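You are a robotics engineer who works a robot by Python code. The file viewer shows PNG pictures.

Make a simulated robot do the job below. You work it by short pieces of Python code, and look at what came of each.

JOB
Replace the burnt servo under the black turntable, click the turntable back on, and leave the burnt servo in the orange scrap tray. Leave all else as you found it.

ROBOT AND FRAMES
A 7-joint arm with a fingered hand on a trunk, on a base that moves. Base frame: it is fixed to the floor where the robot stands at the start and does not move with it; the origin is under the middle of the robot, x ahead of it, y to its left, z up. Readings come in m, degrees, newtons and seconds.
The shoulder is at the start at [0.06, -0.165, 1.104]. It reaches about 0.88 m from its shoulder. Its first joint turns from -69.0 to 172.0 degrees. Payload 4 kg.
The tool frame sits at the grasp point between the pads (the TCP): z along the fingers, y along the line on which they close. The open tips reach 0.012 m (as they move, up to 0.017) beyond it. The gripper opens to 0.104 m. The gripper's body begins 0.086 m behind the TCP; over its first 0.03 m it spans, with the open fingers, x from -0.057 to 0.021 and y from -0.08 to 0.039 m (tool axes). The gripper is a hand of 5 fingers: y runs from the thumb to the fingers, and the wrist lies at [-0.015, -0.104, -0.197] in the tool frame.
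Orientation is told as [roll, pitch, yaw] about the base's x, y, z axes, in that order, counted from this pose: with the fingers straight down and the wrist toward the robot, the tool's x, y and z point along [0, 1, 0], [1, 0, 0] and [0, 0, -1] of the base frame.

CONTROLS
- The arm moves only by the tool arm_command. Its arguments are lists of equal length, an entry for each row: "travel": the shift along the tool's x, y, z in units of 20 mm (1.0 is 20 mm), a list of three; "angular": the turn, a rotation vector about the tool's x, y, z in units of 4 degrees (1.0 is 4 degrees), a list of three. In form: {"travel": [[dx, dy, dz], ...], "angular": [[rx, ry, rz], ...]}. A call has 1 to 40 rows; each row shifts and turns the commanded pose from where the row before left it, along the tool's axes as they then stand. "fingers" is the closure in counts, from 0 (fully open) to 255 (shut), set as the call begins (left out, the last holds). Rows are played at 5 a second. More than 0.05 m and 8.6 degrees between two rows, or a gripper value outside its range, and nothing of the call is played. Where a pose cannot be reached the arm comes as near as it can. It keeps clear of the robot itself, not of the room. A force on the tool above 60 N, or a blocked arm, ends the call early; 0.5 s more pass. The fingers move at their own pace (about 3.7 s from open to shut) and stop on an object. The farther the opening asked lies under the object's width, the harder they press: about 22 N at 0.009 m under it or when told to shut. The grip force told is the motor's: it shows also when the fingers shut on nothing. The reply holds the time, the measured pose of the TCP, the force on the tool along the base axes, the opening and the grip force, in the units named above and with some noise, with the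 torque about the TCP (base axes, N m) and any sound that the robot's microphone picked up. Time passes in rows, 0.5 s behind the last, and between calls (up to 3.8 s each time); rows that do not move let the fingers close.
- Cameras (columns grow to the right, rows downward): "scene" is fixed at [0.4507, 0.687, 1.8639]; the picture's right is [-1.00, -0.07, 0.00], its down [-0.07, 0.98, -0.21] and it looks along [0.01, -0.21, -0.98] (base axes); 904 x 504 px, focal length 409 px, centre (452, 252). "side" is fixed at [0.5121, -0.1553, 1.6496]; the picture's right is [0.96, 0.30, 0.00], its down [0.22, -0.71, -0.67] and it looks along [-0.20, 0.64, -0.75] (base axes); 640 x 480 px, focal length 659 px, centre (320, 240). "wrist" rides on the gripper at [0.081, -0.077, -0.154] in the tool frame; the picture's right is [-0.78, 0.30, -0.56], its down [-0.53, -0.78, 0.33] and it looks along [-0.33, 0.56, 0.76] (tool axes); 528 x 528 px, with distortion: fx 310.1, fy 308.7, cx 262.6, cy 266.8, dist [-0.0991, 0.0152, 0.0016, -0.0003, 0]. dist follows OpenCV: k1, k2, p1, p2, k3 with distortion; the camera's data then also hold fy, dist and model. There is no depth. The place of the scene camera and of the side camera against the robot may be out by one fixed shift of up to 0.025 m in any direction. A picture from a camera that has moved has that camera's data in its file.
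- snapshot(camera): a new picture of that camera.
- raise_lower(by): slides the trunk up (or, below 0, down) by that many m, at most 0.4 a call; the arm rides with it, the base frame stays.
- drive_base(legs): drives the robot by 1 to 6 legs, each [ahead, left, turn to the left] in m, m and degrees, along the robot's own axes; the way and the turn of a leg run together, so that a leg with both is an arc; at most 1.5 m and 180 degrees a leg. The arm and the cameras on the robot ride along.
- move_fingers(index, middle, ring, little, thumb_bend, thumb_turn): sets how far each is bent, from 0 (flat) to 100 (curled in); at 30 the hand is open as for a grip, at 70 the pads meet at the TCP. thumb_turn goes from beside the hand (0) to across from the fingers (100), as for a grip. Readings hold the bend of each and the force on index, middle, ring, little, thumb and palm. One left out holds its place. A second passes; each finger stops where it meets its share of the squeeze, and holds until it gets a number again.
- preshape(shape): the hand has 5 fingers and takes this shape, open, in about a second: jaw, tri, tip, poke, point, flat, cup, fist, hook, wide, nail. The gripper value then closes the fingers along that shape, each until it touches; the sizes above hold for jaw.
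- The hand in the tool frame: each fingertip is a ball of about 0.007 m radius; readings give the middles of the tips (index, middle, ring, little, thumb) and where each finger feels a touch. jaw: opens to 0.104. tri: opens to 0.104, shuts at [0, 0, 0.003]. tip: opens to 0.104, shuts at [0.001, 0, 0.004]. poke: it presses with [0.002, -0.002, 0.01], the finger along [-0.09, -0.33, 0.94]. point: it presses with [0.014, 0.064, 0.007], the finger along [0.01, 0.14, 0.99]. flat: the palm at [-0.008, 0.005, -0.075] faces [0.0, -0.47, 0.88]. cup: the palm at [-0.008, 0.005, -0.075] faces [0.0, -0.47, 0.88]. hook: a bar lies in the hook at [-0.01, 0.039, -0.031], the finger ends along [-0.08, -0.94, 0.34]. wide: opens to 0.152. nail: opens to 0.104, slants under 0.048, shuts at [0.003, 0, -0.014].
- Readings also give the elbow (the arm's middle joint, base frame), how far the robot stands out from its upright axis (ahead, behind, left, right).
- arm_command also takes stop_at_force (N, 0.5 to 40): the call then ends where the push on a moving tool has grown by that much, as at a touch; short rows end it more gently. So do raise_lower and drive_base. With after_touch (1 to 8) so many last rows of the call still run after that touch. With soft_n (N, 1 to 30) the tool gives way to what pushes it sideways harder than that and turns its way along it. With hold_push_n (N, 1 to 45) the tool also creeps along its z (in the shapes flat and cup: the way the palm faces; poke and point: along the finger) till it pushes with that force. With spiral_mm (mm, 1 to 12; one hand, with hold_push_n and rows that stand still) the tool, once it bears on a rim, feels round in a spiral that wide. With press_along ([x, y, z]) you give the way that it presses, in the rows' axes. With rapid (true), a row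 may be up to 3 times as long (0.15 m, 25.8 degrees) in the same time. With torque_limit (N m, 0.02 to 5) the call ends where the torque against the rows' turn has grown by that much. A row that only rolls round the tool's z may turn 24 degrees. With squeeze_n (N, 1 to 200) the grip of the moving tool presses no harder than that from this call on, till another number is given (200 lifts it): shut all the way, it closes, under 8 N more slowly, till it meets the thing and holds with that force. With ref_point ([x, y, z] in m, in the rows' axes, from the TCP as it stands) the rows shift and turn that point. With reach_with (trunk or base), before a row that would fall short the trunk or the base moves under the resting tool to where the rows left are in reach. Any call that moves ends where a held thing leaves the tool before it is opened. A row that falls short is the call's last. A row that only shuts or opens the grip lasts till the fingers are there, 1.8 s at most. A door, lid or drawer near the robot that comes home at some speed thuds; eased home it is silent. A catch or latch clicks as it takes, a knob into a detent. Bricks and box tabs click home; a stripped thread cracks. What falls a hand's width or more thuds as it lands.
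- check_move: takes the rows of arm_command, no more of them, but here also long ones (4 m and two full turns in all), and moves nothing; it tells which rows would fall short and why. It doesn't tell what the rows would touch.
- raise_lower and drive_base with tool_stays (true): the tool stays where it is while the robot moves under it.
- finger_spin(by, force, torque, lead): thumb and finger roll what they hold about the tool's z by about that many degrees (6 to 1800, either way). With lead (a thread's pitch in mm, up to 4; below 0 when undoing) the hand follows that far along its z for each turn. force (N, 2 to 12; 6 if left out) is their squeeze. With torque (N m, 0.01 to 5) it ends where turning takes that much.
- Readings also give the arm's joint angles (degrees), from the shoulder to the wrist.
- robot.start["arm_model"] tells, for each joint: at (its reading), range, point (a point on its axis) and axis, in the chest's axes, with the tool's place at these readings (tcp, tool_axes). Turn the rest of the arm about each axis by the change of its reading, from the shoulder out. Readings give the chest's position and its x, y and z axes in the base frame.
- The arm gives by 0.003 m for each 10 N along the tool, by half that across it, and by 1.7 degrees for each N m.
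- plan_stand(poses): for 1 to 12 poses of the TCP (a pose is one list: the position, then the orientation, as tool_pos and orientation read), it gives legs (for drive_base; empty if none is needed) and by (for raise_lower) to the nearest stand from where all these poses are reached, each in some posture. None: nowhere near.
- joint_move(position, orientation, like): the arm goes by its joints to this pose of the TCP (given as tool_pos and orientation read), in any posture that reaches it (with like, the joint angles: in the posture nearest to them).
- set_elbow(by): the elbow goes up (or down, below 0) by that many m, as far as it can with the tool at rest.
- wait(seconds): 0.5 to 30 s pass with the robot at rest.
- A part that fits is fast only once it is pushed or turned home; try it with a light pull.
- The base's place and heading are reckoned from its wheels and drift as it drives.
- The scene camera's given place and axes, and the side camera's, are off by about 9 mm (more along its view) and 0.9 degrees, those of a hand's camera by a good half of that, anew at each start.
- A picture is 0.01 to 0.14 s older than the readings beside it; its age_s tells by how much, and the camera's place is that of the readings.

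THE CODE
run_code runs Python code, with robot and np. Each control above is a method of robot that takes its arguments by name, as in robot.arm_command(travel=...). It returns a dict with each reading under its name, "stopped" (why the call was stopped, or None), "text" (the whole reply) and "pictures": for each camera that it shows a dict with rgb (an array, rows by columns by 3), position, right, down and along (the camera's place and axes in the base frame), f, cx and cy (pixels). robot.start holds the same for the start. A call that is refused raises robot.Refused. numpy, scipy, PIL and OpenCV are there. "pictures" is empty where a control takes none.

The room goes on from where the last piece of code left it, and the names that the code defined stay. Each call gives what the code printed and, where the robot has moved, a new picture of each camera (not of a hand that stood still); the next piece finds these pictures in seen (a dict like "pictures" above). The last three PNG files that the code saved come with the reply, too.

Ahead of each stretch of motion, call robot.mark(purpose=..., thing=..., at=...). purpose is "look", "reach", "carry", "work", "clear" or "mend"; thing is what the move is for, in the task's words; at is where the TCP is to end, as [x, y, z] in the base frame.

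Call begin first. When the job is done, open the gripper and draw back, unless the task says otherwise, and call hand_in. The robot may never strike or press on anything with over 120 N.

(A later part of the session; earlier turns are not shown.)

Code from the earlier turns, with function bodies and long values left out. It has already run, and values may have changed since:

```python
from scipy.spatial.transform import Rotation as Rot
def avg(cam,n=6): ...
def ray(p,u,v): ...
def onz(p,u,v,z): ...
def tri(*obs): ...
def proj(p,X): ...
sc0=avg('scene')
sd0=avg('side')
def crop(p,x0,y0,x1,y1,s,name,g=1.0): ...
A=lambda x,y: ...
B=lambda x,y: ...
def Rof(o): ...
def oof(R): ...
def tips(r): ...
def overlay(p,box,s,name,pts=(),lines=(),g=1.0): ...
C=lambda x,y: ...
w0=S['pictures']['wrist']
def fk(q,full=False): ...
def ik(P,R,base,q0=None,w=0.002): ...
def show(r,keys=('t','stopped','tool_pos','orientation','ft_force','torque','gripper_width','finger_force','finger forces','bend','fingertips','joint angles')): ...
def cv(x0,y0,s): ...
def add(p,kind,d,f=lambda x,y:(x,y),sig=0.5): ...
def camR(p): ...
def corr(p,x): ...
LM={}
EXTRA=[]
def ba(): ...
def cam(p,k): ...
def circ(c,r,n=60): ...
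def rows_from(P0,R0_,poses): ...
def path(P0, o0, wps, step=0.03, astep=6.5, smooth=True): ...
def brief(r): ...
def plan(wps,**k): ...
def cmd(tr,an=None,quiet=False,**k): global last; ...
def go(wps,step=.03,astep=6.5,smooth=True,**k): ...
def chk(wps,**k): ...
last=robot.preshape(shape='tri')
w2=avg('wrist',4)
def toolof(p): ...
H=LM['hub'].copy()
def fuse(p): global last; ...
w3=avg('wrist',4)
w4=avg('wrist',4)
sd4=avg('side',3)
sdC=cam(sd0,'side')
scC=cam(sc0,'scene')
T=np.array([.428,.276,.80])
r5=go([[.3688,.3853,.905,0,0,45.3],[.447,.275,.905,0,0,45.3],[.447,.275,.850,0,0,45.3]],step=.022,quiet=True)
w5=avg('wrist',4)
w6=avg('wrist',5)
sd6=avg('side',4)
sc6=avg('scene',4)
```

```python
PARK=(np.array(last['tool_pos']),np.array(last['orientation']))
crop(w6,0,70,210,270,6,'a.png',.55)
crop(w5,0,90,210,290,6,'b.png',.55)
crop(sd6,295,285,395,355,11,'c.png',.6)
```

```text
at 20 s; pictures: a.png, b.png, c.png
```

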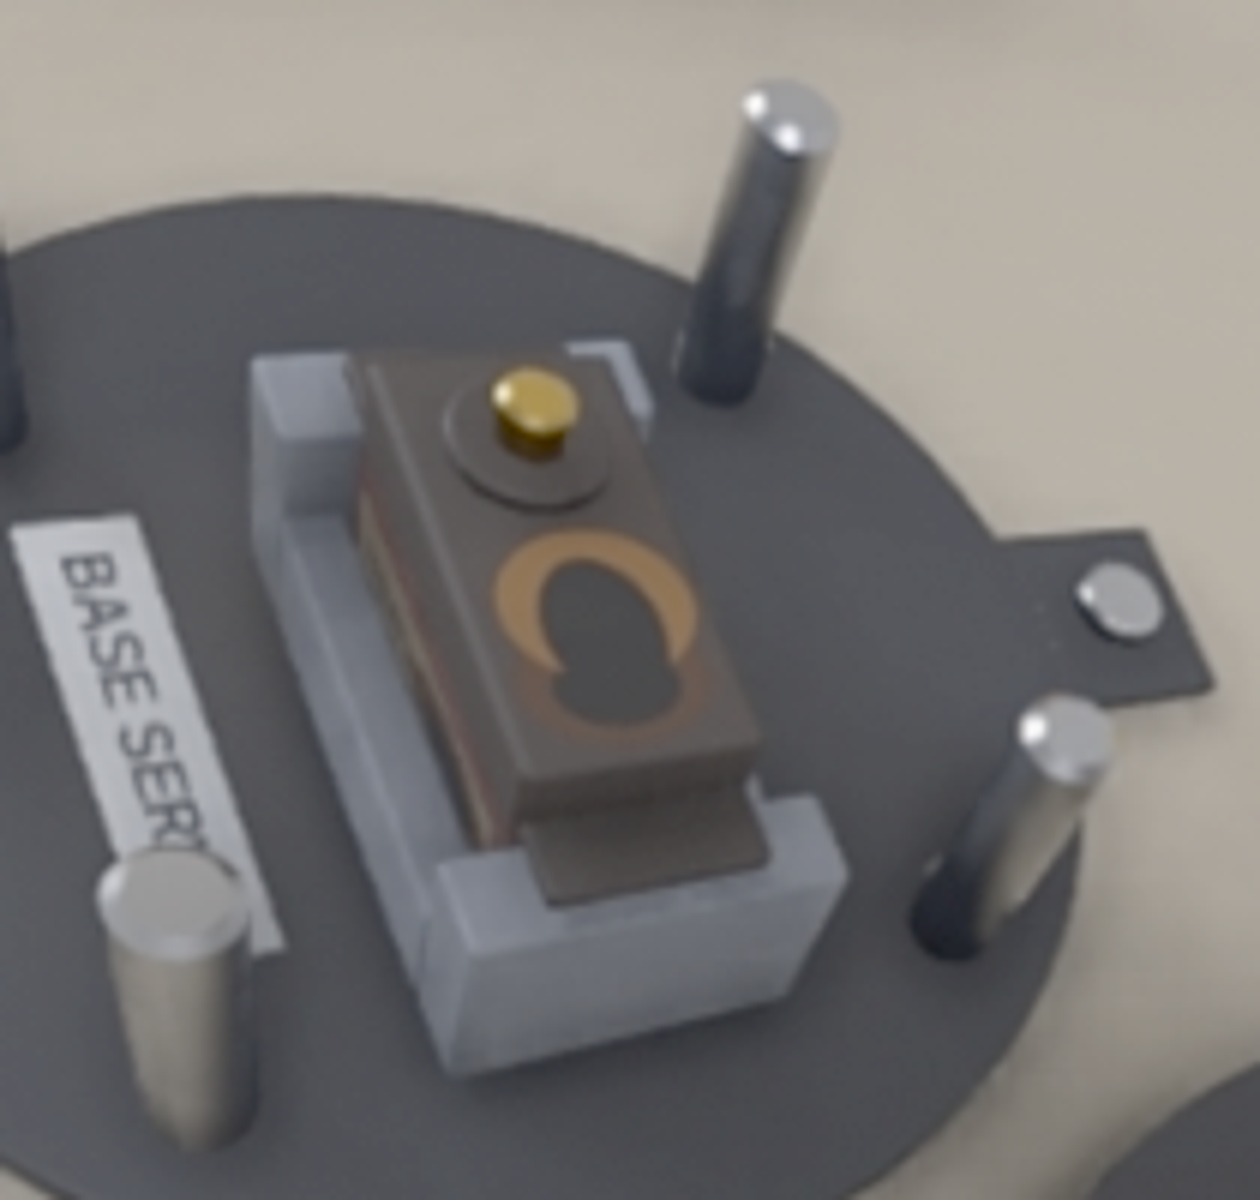

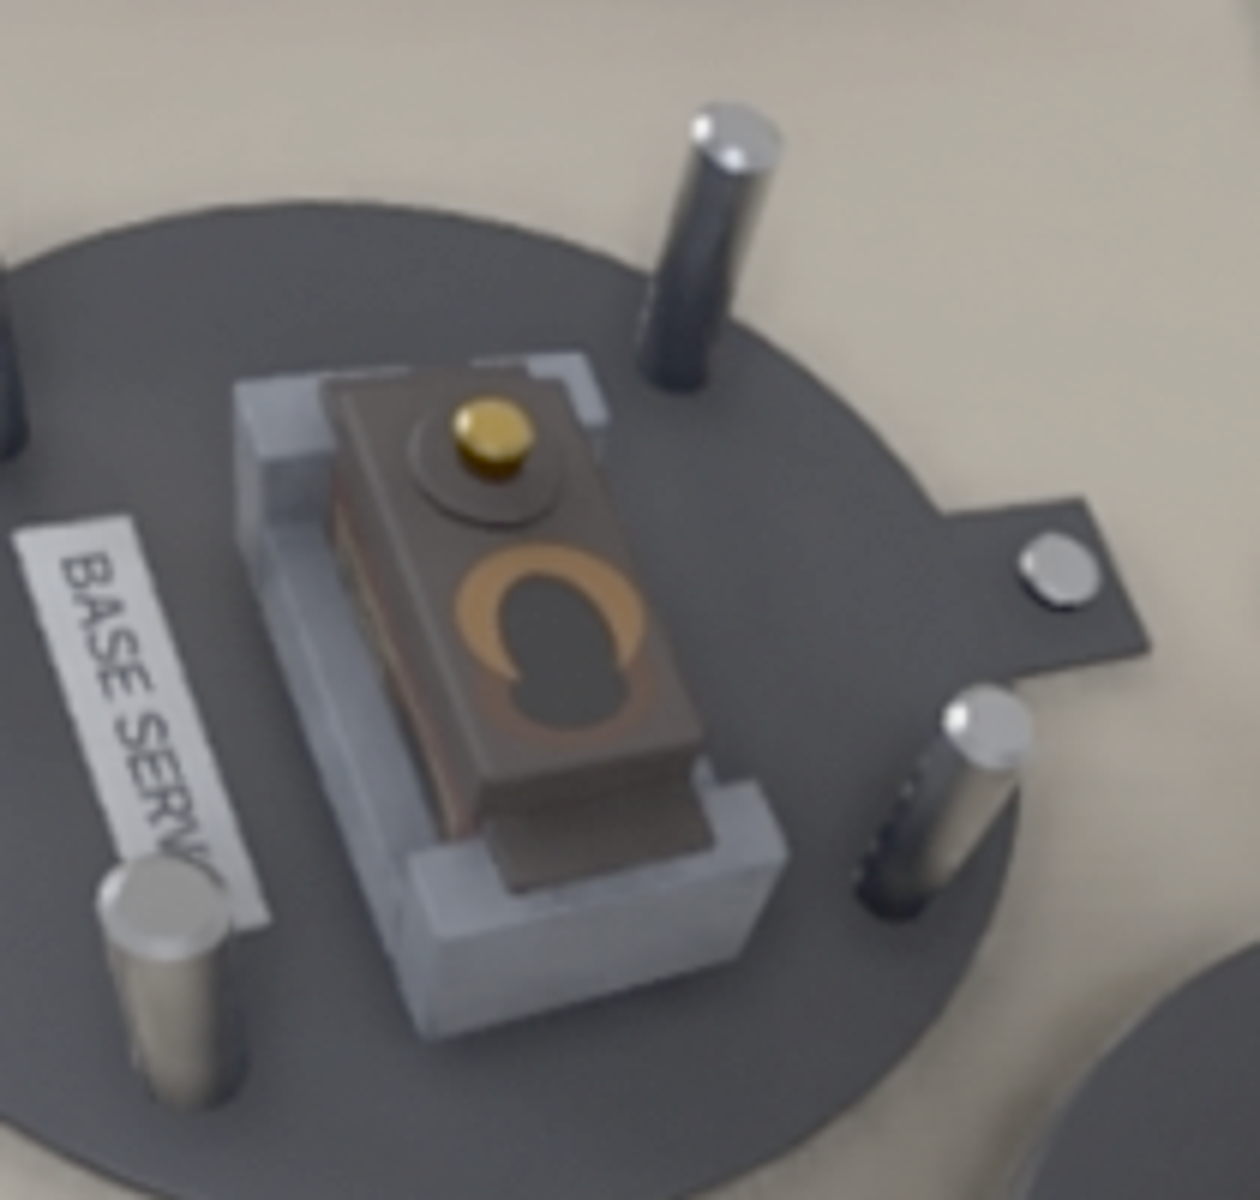

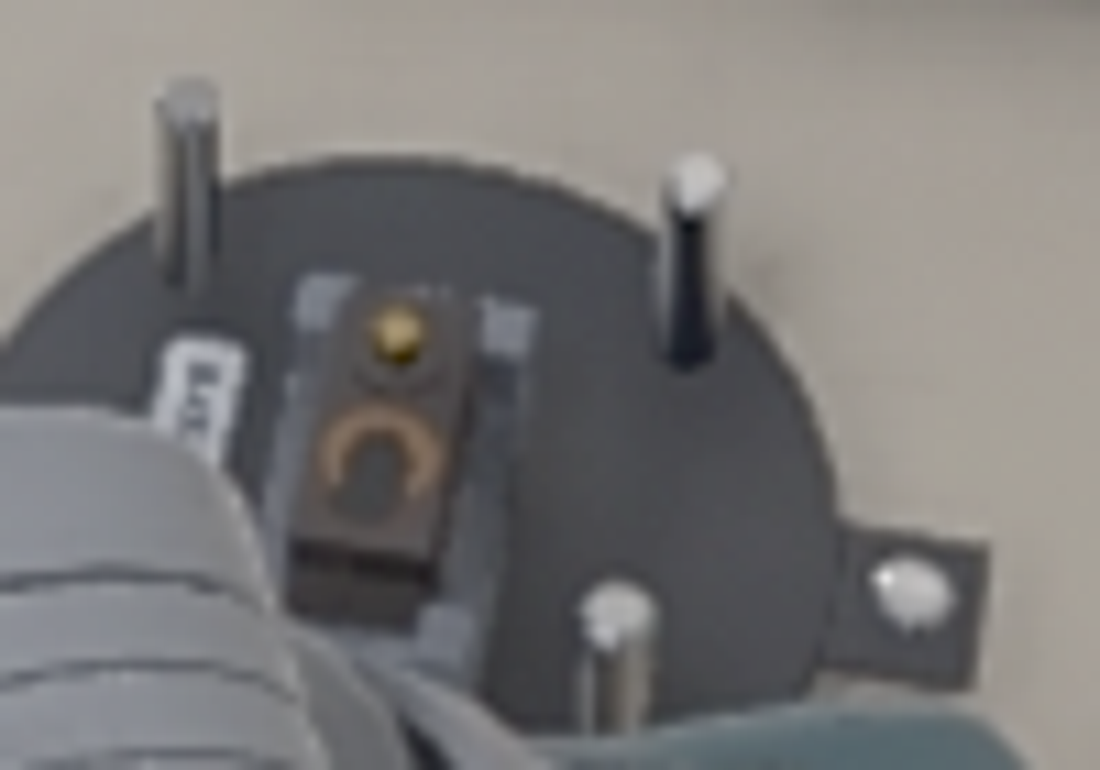

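```python
add(w6,'wrist',dict(pNE=(790,117),pSE=(1065,738),pSW=(175,902),spl=(537,401),boltR=(1122,600),hNW=(252,358),hNE=(628,342),hSW=(470,955),hSE=(848,875),hSWb=(450,1078),hSEb=(785,997),hSW2=(438,865),hSE2=(812,795),hNW2=(285,437),hNE2=(655,412),sSW=(522,782),sSE=(762,738),lNW=(10,525),lNE=(137,515),lSE=(285,948),tNE=(1143,530),tSE=(1215,685)),cv(0,70,6))
add(w5,'wrist',dict(pNE=(737,137),pSE=(988,727),pSW=(166,905),spl=(495,431),boltR=(1062,568),hNW=(234,383),hNE=(582,353),hSW=(440,940),hSE=(788,853),hSWb=(425,1040),hSEb=(738,955),hSW2=(408,855),hSE2=(755,780),hNW2=(262,460),hNE2=(610,420),sSW=(482,785),sSE=(703,737),lNW=(13,532),lNE=(131,516),lSE=(271,922),tNE=(1083,498),tSE=(1151,648)),cv(0,90,6))
add(w6,'wrist',dict(g4=(659,13),g5=(727,27),g3=(710,150),g1=(950,184),g2=(926,129),y5=(685,326),y3=(768,508),y4=(842,487),y1=(925,376),y2=(890,306),gk=(829,93),yk=(850,318)),cv(0,60,3),sig=.6)
add(sd0,'side',dict(pNW=(188,103),pNE=(697,182),pSE=(619,608),spl=(399,330),hNW=(305,272),hNE=(540,308),sSW=(293,537),sSE=(440,560),tNE=(990,543),tSE=(972,688),lNW=(170,337),lNE=(247,345)),cv(295,285,11))
add(sc0,'scene',dict(pNW=(678,664),pNE=(342,679),pSE=(318,362),pSW=(651,341),spl=(497,503),lNW=(650,658),lNE=(603,660),lSE=(585,457),tNE=(109,634),tSE=(107,530)),cv(455,170,12))
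e=cv(90,210,4)
add(w3,'wrist',dict(boltL=(169,697),hub=(750,436),tNW=(77,660),tSW=(137,797)),e)
add(w4,'wrist',dict(boltL=(134,693),tNW=(53,656),tSW=(106,782)),e)
add(w2,'wrist',dict(tNW=(61,792),tSW=(138,961)),cv(90,250,6))
add(w3,'wrist',dict(f1=(261,183),f2=(71,196),g4=(295,185),f3=(195,38)),sig=1)
add(w4,'wrist',dict(f1=(247,194),f2=(67,212),g4=(280,195),f3=(189,56),f4=(26,26)),sig=1)
EXTRA.append(lambda D:np.array([D[k][2]-D['pNE'][2] for k in('pSE','pSW','pNW')])/.0002)
EXTRA.append(lambda D:np.array([D[k][2]-D['hNW'][2] for k in('hNE','hSW','hSE','hSW2','hSE2','hNW2','hNE2')])/.0002)
EXTRA.append(lambda D:np.array([D[k][2]-D['lNW'][2] for k in('lNE','lSE','hSWb','hSEb')])/.0003)
EXTRA.append(lambda D:np.array([D[k][2]-D['tNE'][2] for k in('tSE','tNW','tSW')])/.0002)
EXTRA.append(lambda D:np.r_[(D['hSW']-D['hSWb'])[:2],(D['hSE']-D['hSEb'])[:2],D['sSW'][2]-D['sSE'][2]]/.0002)
SD=ba()
AX=np.mean([LM[k] for k in('pNE','pSE','pSW','pNW')],0)
dv=LM['boltR']-LM['boltL'];YAW=np.degrees(np.arctan2(dv[1],dv[0]));print(AX,YAW,(LM['boltR']+LM['boltL'])/2)
Rb=Rot.from_euler('z',YAW,degrees=True).as_matrix()
for n in LM:
    if n[0] in 'phslt' or n.startswith('bolt') or n in('g4','nspl','nlab'): print(n,LM[n],(1000*Rb.T@(LM[n]-[AX[0],AX[1],.8])).round(1))
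```

```text
rms 0.5030422795570807 {'scene': array([-0.0021,  0.005 ,  0.0161, -0.0204, -0.0061, -0.0057]), 'side': array([ 0.0052,  0.0059,  0.0059, -0.0049, -0.0003, -0.0101]), 'wrist': array([-0.0014,  0.0021,  0.0013, -0.0068, -0.0129, -0.0007])} sd wrist [0.0006 0.0006 0.001  0.0019 0.0029 0.0023]
outlier wrist f3 [5.013  1.5605]
[0.3677 0.3854 0.8407] 6.970259303227805 [0.3679 0.3854 0.8037]
boltL [0.2963 0.3766 0.8037] [-71.9  -0.1   3.7]
boltR [0.4394 0.3941 0.8037] [72.2 -0.1  3.7]
g4 [0.511  0.5161 0.8024] [158.1 112.4   2.4]
hub [0.3683 0.3856 0.8725] [ 0.6  0.1 72.5]
nlab [0.6095 0.284  0.8342] [ 227.7 -130.    34.2]
nspl [0.6267 0.291  0.8401] [ 245.6 -125.2   40.1]
t1 [0.4267 0.8288 0.8307] [112.3 433.   30.7]
t2 [0.5339 0.837  0.8294] [219.8 428.1  29.4]
t3 [0.5234 0.9878 0.8261] [227.6 579.   26.1]
t4 [0.4175 0.9795 0.8272] [121.5 583.6  27.2]
hNE [0.3817 0.4065 0.8284] [16.4 19.2 28.4]
hNE2 [0.3827 0.3984 0.8284] [16.4 11.  28.4]
hNW [0.3499 0.4026 0.8284] [-15.6  19.2  28.4]
hNW2 [0.3512 0.3943 0.8284] [-15.3  10.8  28.4]
hSE [0.3887 0.349  0.8284] [ 16.4 -38.7  28.4]
hSE2 [0.3875 0.3571 0.8284] [ 16.2 -30.5  28.4]
hSEb [0.3887 0.3489 0.8018] [ 16.4 -38.8   1.8]
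hSW [0.357  0.3449 0.8284] [-15.5 -38.9  28.4]
hSW2 [0.3561 0.3531 0.8284] [-15.4 -30.6  28.4]
hSWb [0.357  0.345  0.8018] [-15.6 -38.9   1.8]
lNE [0.3405 0.4058 0.8018] [-24.5  23.6   1.8]
lNW [0.3301 0.4046 0.8018] [-35.   23.6   1.8]
lSE [0.346  0.3595 0.8018] [-24.7 -23.    1.8]
pNE [0.3985 0.4249 0.8407] [35.4 35.4 40.7]
pNW [0.3282 0.416  0.8407] [-35.5  35.2  40.7]
pSE [0.407  0.3549 0.8407] [ 35.3 -35.1  40.7]
pSW [0.3371 0.3459 0.8407] [-35.2 -35.5  40.7]
sSE [0.3818 0.3586 0.8361] [ 10.7 -28.3  36.1]
sSW [0.3623 0.3558 0.8361] [ -9.  -28.8  36.1]
spl [0.368  0.3851 0.8457] [ 0.2 -0.3 45.7]
tNE [0.4476 0.4069 0.8   ] [81.9 11.6  0. ]
tNW [0.2857 0.3868 0.8   ] [-81.2  11.3   0. ]
tSE [0.4504 0.3841 0.8   ] [ 81.9 -11.4   0. ]
tSW [0.2886 0.3639 0.8   ] [-81.2 -11.8   0. ]
at 20 s; pictures: none, as the robot has not moved
```

```python
def hf(x,y,z): return np.array([AX[0],AX[1],.8])+Rb@np.array([x,y,z])/1000
def tohf(P): return (1000*Rb.T@(np.array(P)-[AX[0],AX[1],.8])).round(1)
w6C=cam(w6,'wrist')
for z in(12,14,16,18): print(z,(proj(w6C,hf(-15.4,10.8,z))+.5-[0,70])*6)
w0C=cam(w0,'wrist')
Rw=Rb
for uv in[(2,259),(100,299),(160,323)]: print('skirt',tohf(onz(w0C,*uv,0)))
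print('table corner w0',tohf(onz(w0C,70,88,.8)),'scene',tohf(onz(cam(sc0,'scene'),368,157,.8)),tohf(onz(cam(sc0,'scene'),371,503,.8)),tohf(onz(cam(sd0,'side'),564,479,.8)),tohf(onz(cam(sd0,'side'),541,90,.8)))
crop(w0,0,200,220,350,5,'a.png',.8)
crop(w6,200,400,480,528,4,'b.png',.8)
G=hf(.4,-9.7,32.5);print(G)
c_=chk([[.445,.274,.875,0,0,45],[G[0],G[1],.885,0,0,7],[G[0],G[1],.868,0,0,7]])
```

```text
12 [[279.5444 543.2824]]
14 [[279.6523 530.2206]]
16 [[279.7746 516.9213]]
18 [[279.9119 503.3784]]
skirt [ 333.6  -19.2 -800. ]
skirt [ 337.3 -334.2 -800. ]
skirt [ 338.  -553.2 -800. ]
table corner w0 [ 333.1 -190.9    0. ] scene [ 333.5 -184.4    0. ] [333.6 677.2   0. ] [ 336.7 -165.9    0. ] [336.3 692.4   0. ]
[0.3693 0.3758 0.8325]
10 every row is in reach
fingertips at the last pose, as now bent (base frame): [[0.385, 0.386, 0.864], [0.388, 0.371, 0.864], [0.368, 0.351, 0.934], [0.369, 0.339, 0.938], [0.35, 0.373, 0.865]]
at 20 s; pictures: scene, wrist, side, a.png, b.png
```

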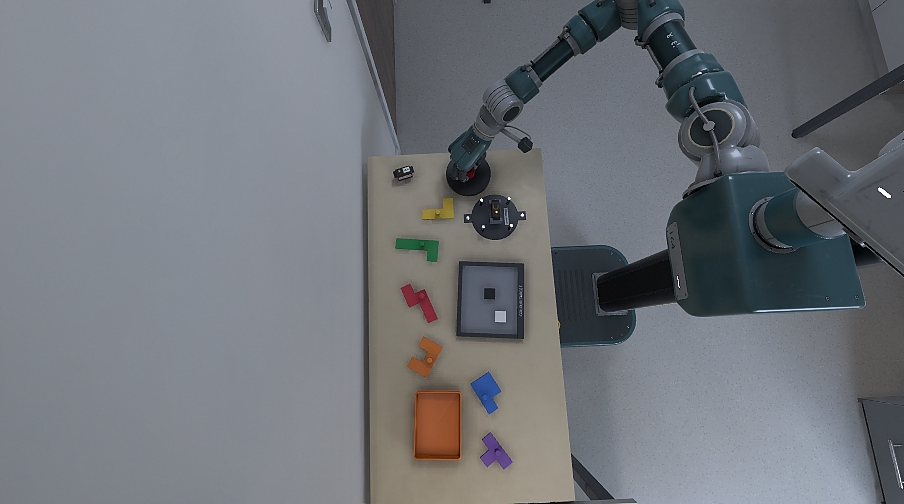

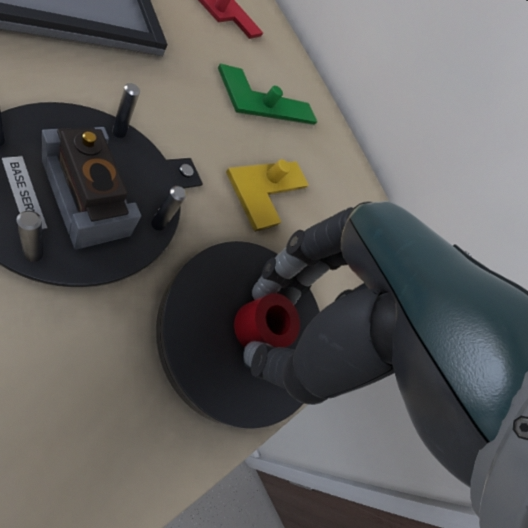

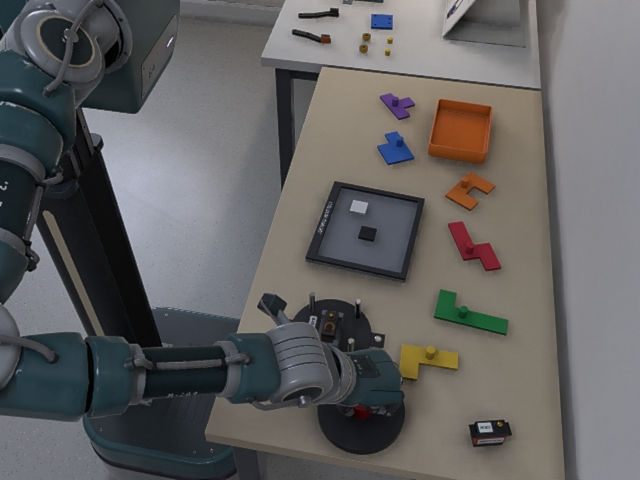

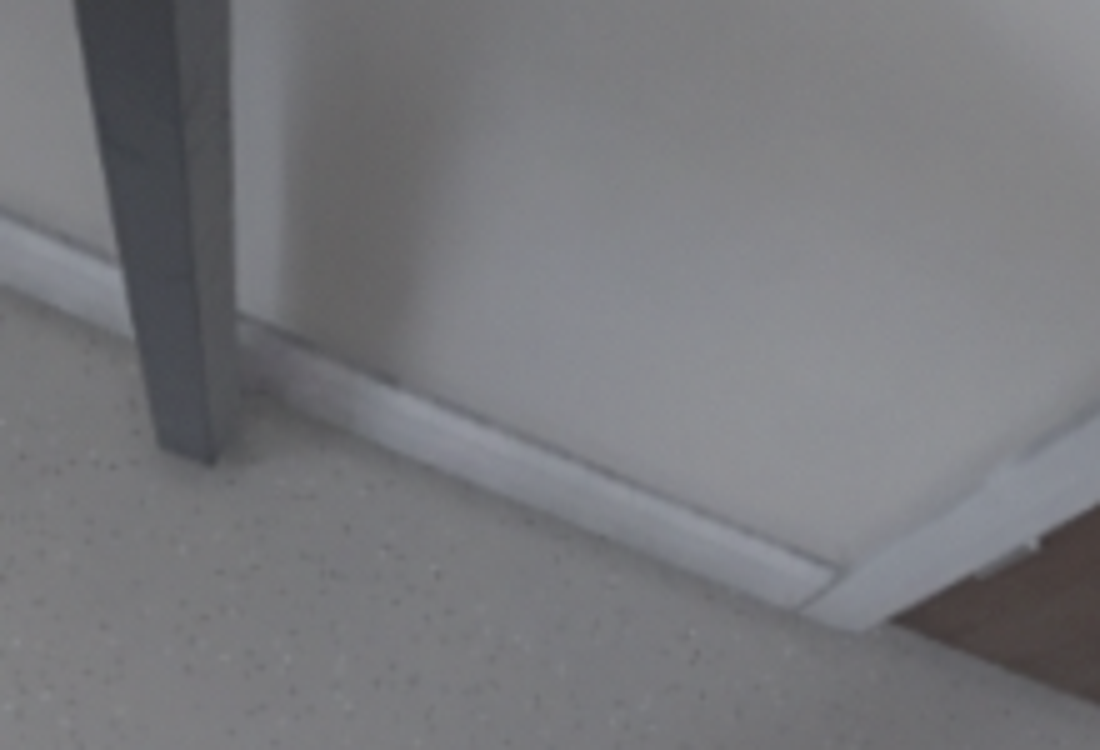

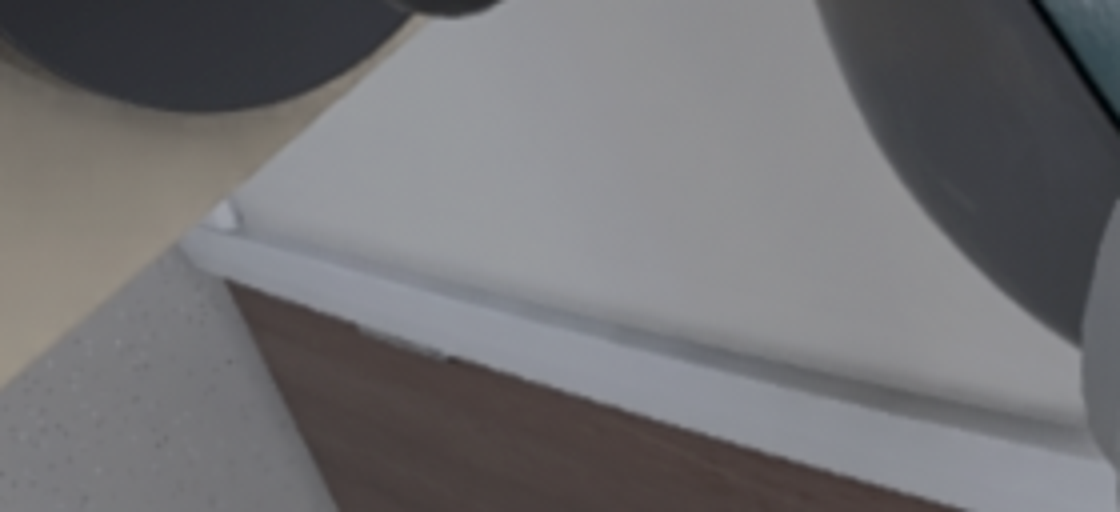

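```python
robot.mark(purpose='clear',thing='black turntable',at=[.445,.274,.83])
P0,o0=PARK
r=cmd([[0,0,0]],fingers=150,quiet=True);print(r['gripper_width'],r['ft_force'],r['tool_pos'])
w7=avg('wrist',3);fuse(w7)
robot.mark(purpose='reach',thing='burnt servo',at=[float(v) for v in G])
if r['gripper_width']>.036:
    r8=go([[.445,.274,.872,0,0,45],[G[0],G[1],.885,0,0,YAW],[G[0],G[1],.864,0,0,YAW]],step=.022)
w8=avg('wrist',5);print(fuse(w8))
def box(c,Rz,l,w,z0,z1):
    P=lambda a,b,z:np.array(c)+Rz@np.array([a*w/2,b*l/2,z])
    q=[(-1,-1),(1,-1),(1,1),(-1,1),(-1,-1)]
    return [[P(a,b,z) for a,b in q] for z in(z0,z1)]+[[P(a,b,z0),P(a,b,z1)] for a,b in q[:4]]
overlay(cam(w8,'wrist'),(120,220,350,450),5,'a.png',list(tips(last))+[LM[n] for n in LM if n[0] in 'phslt'],g=.55)
```

```text
0.0424 [-0.1, -0.3, 0.5] [0.4435, 0.2736, 0.8287]
t: 24.9
tool_pos: [0.37, 0.3766, 0.8649]
orientation: [0.1, -0.1, 7.1]
ft_force: [0.9, 1.2, 0.4]
torque: [-0.01, 0.02, 0.01]
gripper_width: 0.0424
finger_force: 0.1
bend: [54.0, 54.0, 95.0, 97.0, 53.0, 100.0]
finger forces: [0.0, 0.1, 0.1, 0.0, 0.0, 0.0]
fingertips: [[0.0097, 0.0279, 0.0038], [-0.0093, 0.0279, 0.0043], [-0.0253, -0.0066, -0.0544], [-0.036, -0.0078, -0.0618], [-0.0002, -0.03, 0.0029]]
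joint angles: [37.8, 70.4, -72.0, 137.7, 18.8, -69.0, 76.3]
joints allow a turn about the tool's z of: [50.0, -250.0]
STOPPED: None
(array([0.3697, 0.376 , 0.8641]), array([ 0.0899, -0.0431,  7.0732]))
at 25 s; pictures: scene, wrist, side, a.png
```

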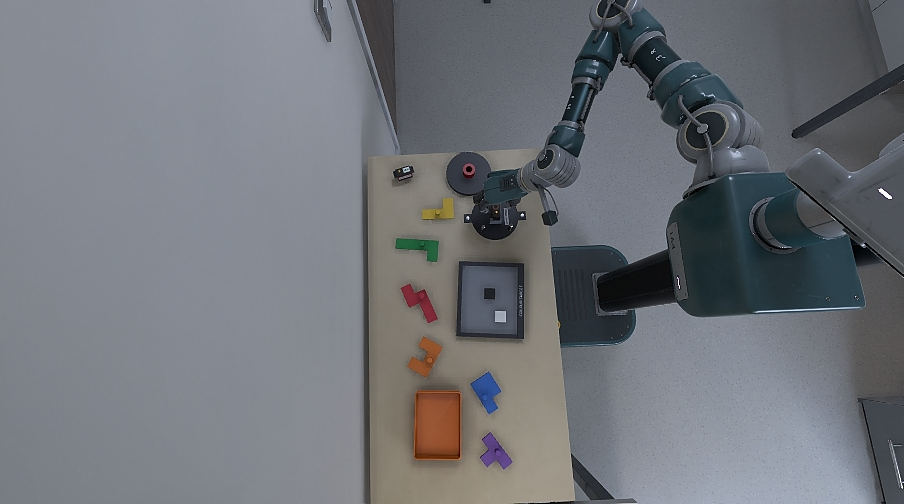

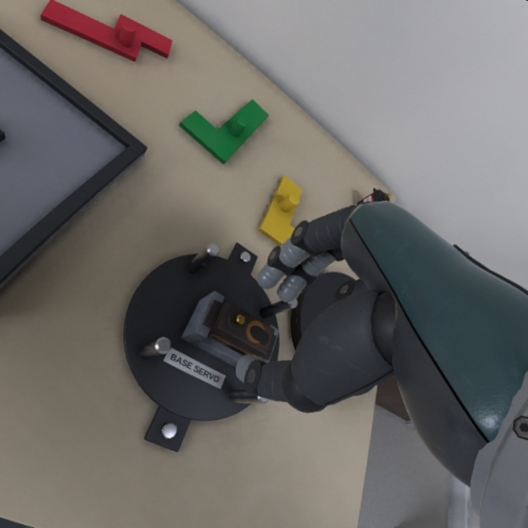

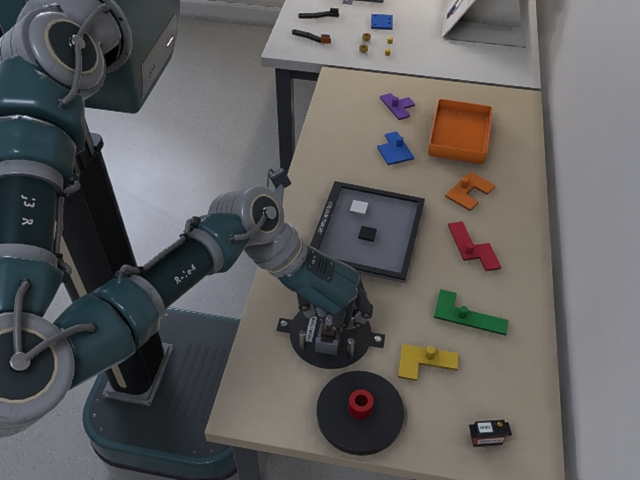

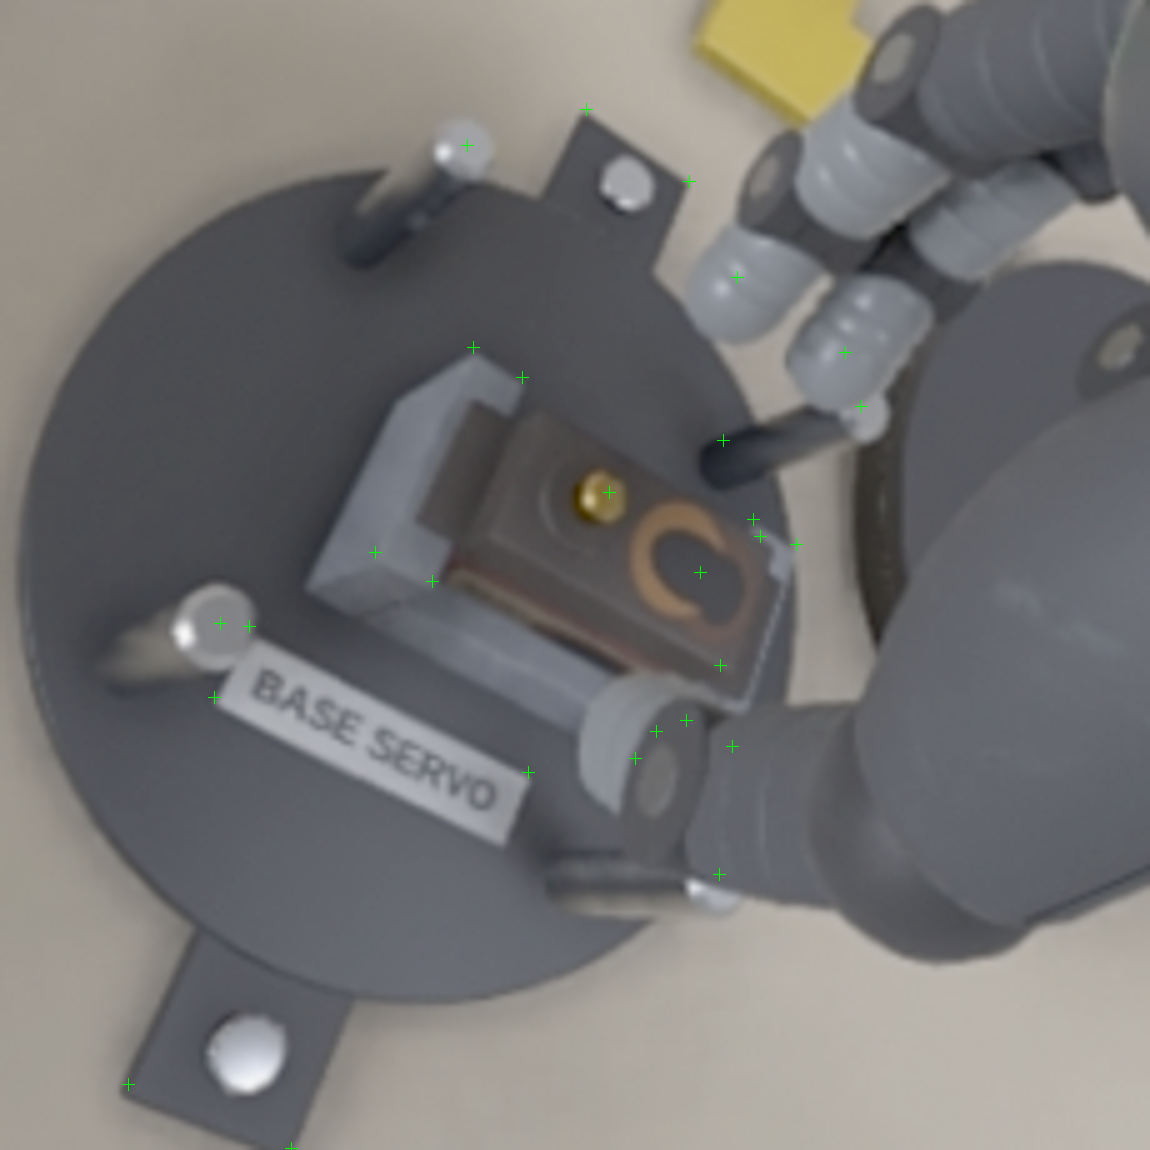

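```python
add(w8,'wrist',dict(pNE=(465,149),pSE=(862,413),pNW=(215,627),spl=(603,496),boltR=(628,183),boltL=(248,1053),hNE=(472,352),hNE2=(522,384),lNW=(213,703),lSE=(528,778),tNE=(583,112),tSE=(688,183),tNW=(121,1092)),cv(120,220,5))
add(w8,'wrist',dict(f1=(147,148),g4=(180,121.5),g3=(225,160),g1=(268,114)),sig=1)
SD=ba();AX=np.mean([LM[k] for k in('pNE','pSE','pSW','pNW')],0);print(AX,LM['spl'])
G=hf(.4,-9.7,32.5);print(G)
r=go([[G[0]+.0003,G[1]-.0005,.832,0,0,YAW]],step=.008,stop_at_force=6,quiet=True);print(r['tool_pos'],r['ft_force'],r['stopped'])
if r['stopped'] is None:
    r9=cmd([[0,0,0]]*3,fingers=255)
w9=avg('wrist',5);print(fuse(w9),tohf(last['tool_pos']))
overlay(cam(w9,'wrist'),(170,240,350,420),6,'a.png',list(tips(last))+[LM[n] for n in LM if n[0] in 'phslt'],g=.55)
sd9=avg('side',3);crop(sd9,280,280,390,375,9,'b.png',.6)
```

```text
rms 0.5061434607219796 {'scene': array([-0.0023,  0.0055,  0.0158, -0.0201, -0.0058, -0.0057]), 'side': array([ 0.0053,  0.0057,  0.0058, -0.0048, -0.0005, -0.0098]), 'wrist': array([-0.0014,  0.002 ,  0.0011, -0.0068, -0.0133, -0.0006])} sd wrist [0.0006 0.0005 0.0009 0.0018 0.0026 0.0021]
outlier wrist f3 [5.0526 1.5996]
[0.3675 0.3856 0.841 ] [0.3679 0.3856 0.8454]
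[0.3691 0.376  0.8325]
[0.3688, 0.3747, 0.8325] [-0.6, 0.1, -0.2] None
t: 29.1
tool_pos: [0.3684, 0.3748, 0.8324]
orientation: [0.1, -0.2, 7.1]
ft_force: [0.9, -0.6, -0.5]
mean force: [0.74, 0.16, 0.04]
torque: [0.02, -0.05, 0.01]
gripper_width: 0.0137
finger_force: 22.0
bend: [64.0, 65.0, 100.0, 100.0, 64.0, 100.0]
finger forces: [10.3, 11.1, 0.0, 0.1, 19.6, 0.1]
fingertips: [[0.0086, 0.0143, 0.0036], [-0.0078, 0.0143, 0.0041], [-0.0245, -0.0072, -0.0628], [-0.0362, -0.0072, -0.0688], [0.0004, -0.0147, 0.0033]]
touch: [[0.0085, 0.0094, 0.0038], [-0.0075, 0.0104, 0.0046], -, -, [-0.0003, -0.0095, 0.0032]]
joint angles: [36.3, 69.0, -76.0, 133.9, 13.4, -65.6, 78.8]
joints allow a turn about the tool's z of: [90.0, -250.0]
STOPPED: None
(array([0.3683, 0.3747, 0.8319]), array([ 0.042 , -0.1653,  7.1199])) [ -0.6 -10.9  31.9]
at 29 s; pictures: scene, wrist, side, a.png, b.png
```

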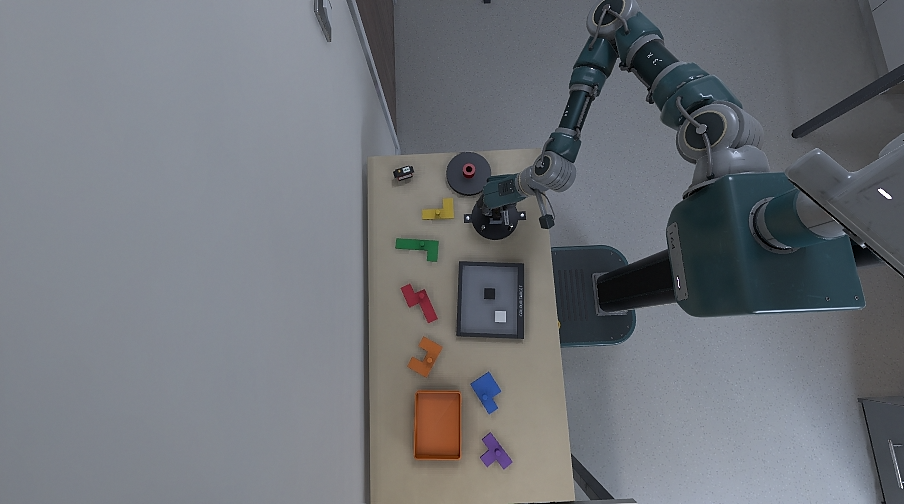

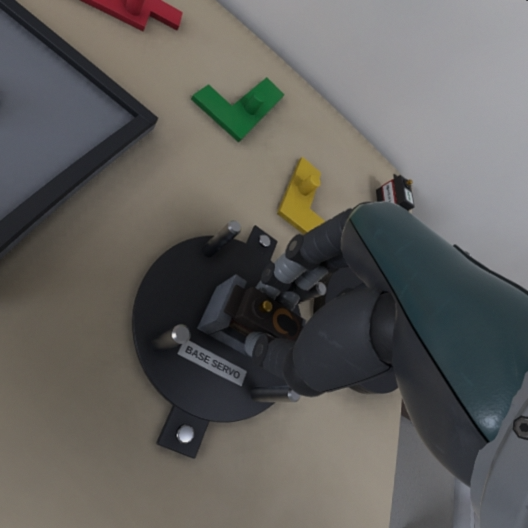

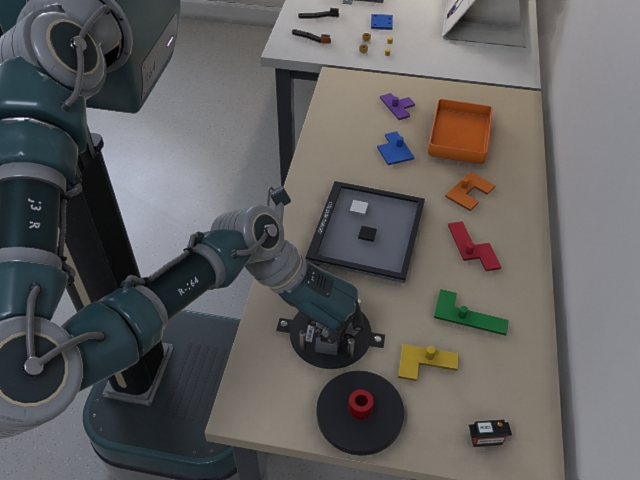

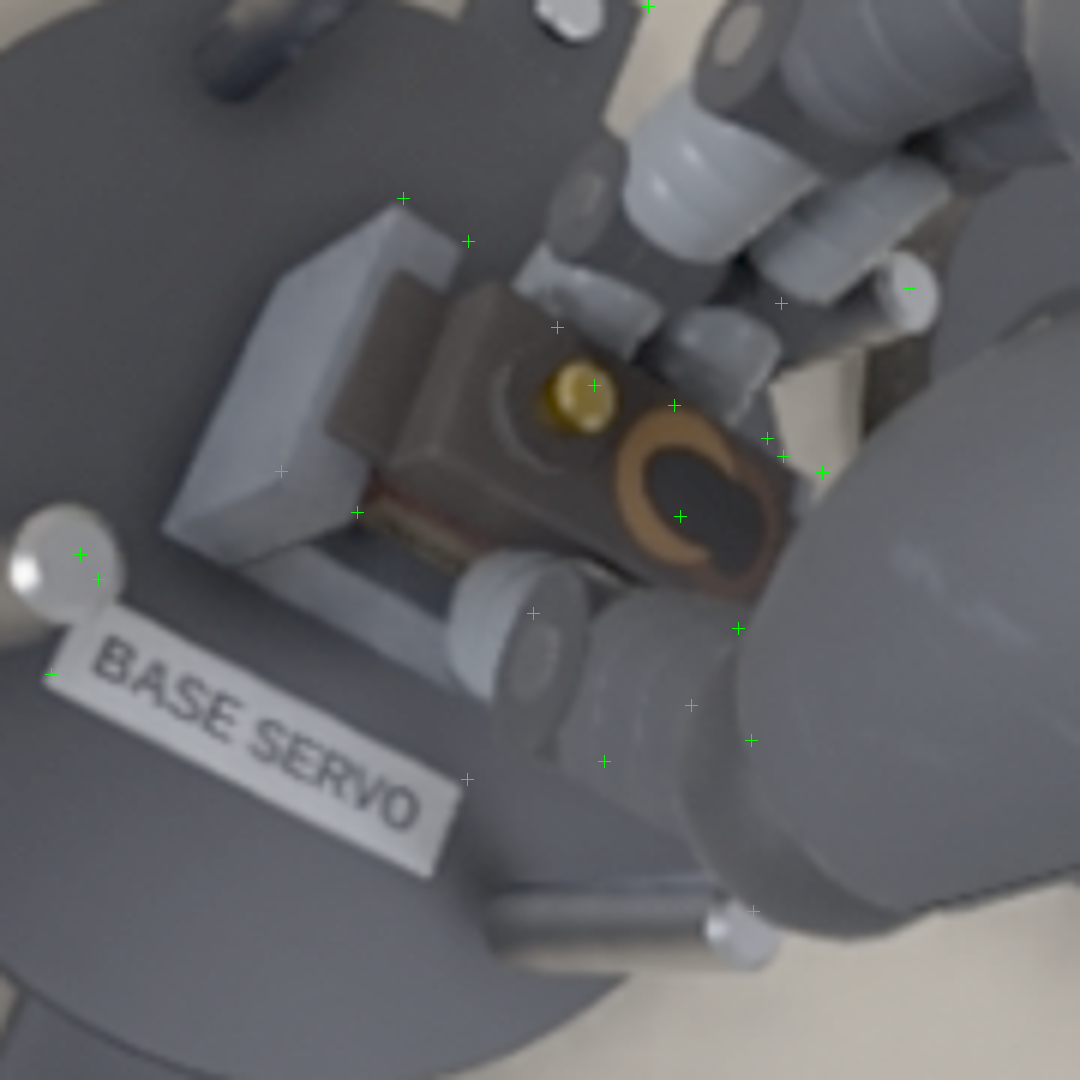

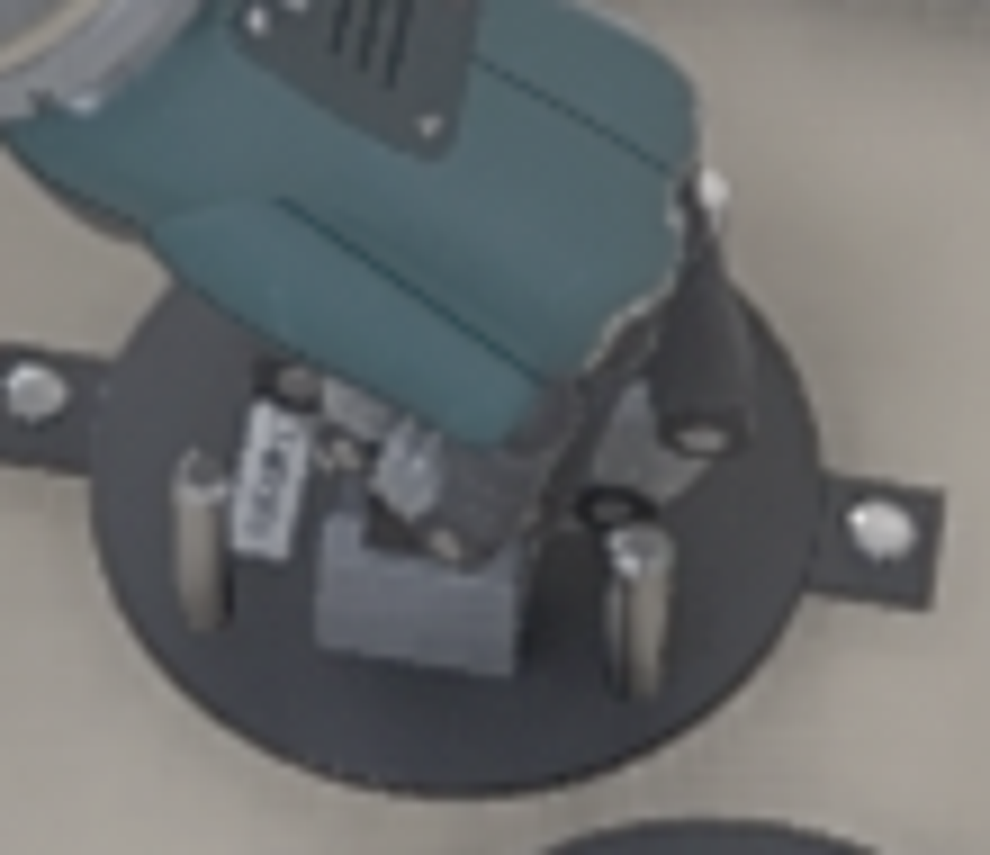

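```python
SERVO_SEAT=(np.array(last['tool_pos']),np.array(last['orientation']))
robot.mark(purpose='work',thing='burnt servo',at=[.3683,.3747,.877])
r10=cmd([[0,0,-.15]]*2+[[0,0,-.25]]*8,stop_at_force=25)
w10=avg('wrist',5);print(fuse(w10),tohf(last['tool_pos']))
overlay(cam(w10,'wrist'),(140,240,350,420),6,'a.png',[LM[n] for n in LM if n[0] in 'plt'],g=.55)
sd10=avg('side',3);crop(sd10,280,280,390,375,9,'b.png',.6)
TR=np.mean([LM[k] for k in('t1','t2','t3','t4')],0);print(TR)
c_=chk([[.372,.39,.915,0,0,9],[.476,.893,.915,0,0,50],[.476,.893,.845,0,0,50]],step=.04)
```

```text
t: 31.7
tool_pos: [0.3697, 0.3756, 0.8782]
orientation: [0.1, -0.1, 7.1]
ft_force: [-0.1, -0.1, -1.3]
torque: [-0.02, -0.01, 0.04]
gripper_width: 0.0138
finger_force: 21.8
bend: [65.0, 65.0, 100.0, 100.0, 64.0, 100.0]
finger forces: [9.9, 10.8, 0.0, 0.0, 20.6, 0.0]
fingertips: [[0.0086, 0.0143, 0.0036], [-0.0078, 0.0143, 0.0041], [-0.0252, -0.0053, -0.0644], [-0.0368, -0.0048, -0.0701], [0.0004, -0.0147, 0.0033]]
touch: [[0.0087, 0.0095, 0.0043], [-0.008, 0.0098, 0.0039], -, -, [-0.0004, -0.0102, 0.0028]]
joint angles: [40.4, 71.5, -72.3, 139.1, 21.4, -69.8, 75.9]
joints allow a turn about the tool's z of: [90.0, -250.0]
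STOPPED: None
(array([0.3704, 0.375 , 0.8783]), array([ 0.0335, -0.0696,  7.0821])) [  1.6 -10.9  78.3]
[0.4752 0.9085 0.8285]
18 every row is in reach
fingertips at the last pose, as now bent (base frame): [[0.477, 0.91, 0.842], [0.49, 0.9, 0.842], [0.491, 0.875, 0.911], [0.499, 0.866, 0.916], [0.465, 0.883, 0.843]]
at 32 s; pictures: scene, wrist, side, a.png, b.png
```

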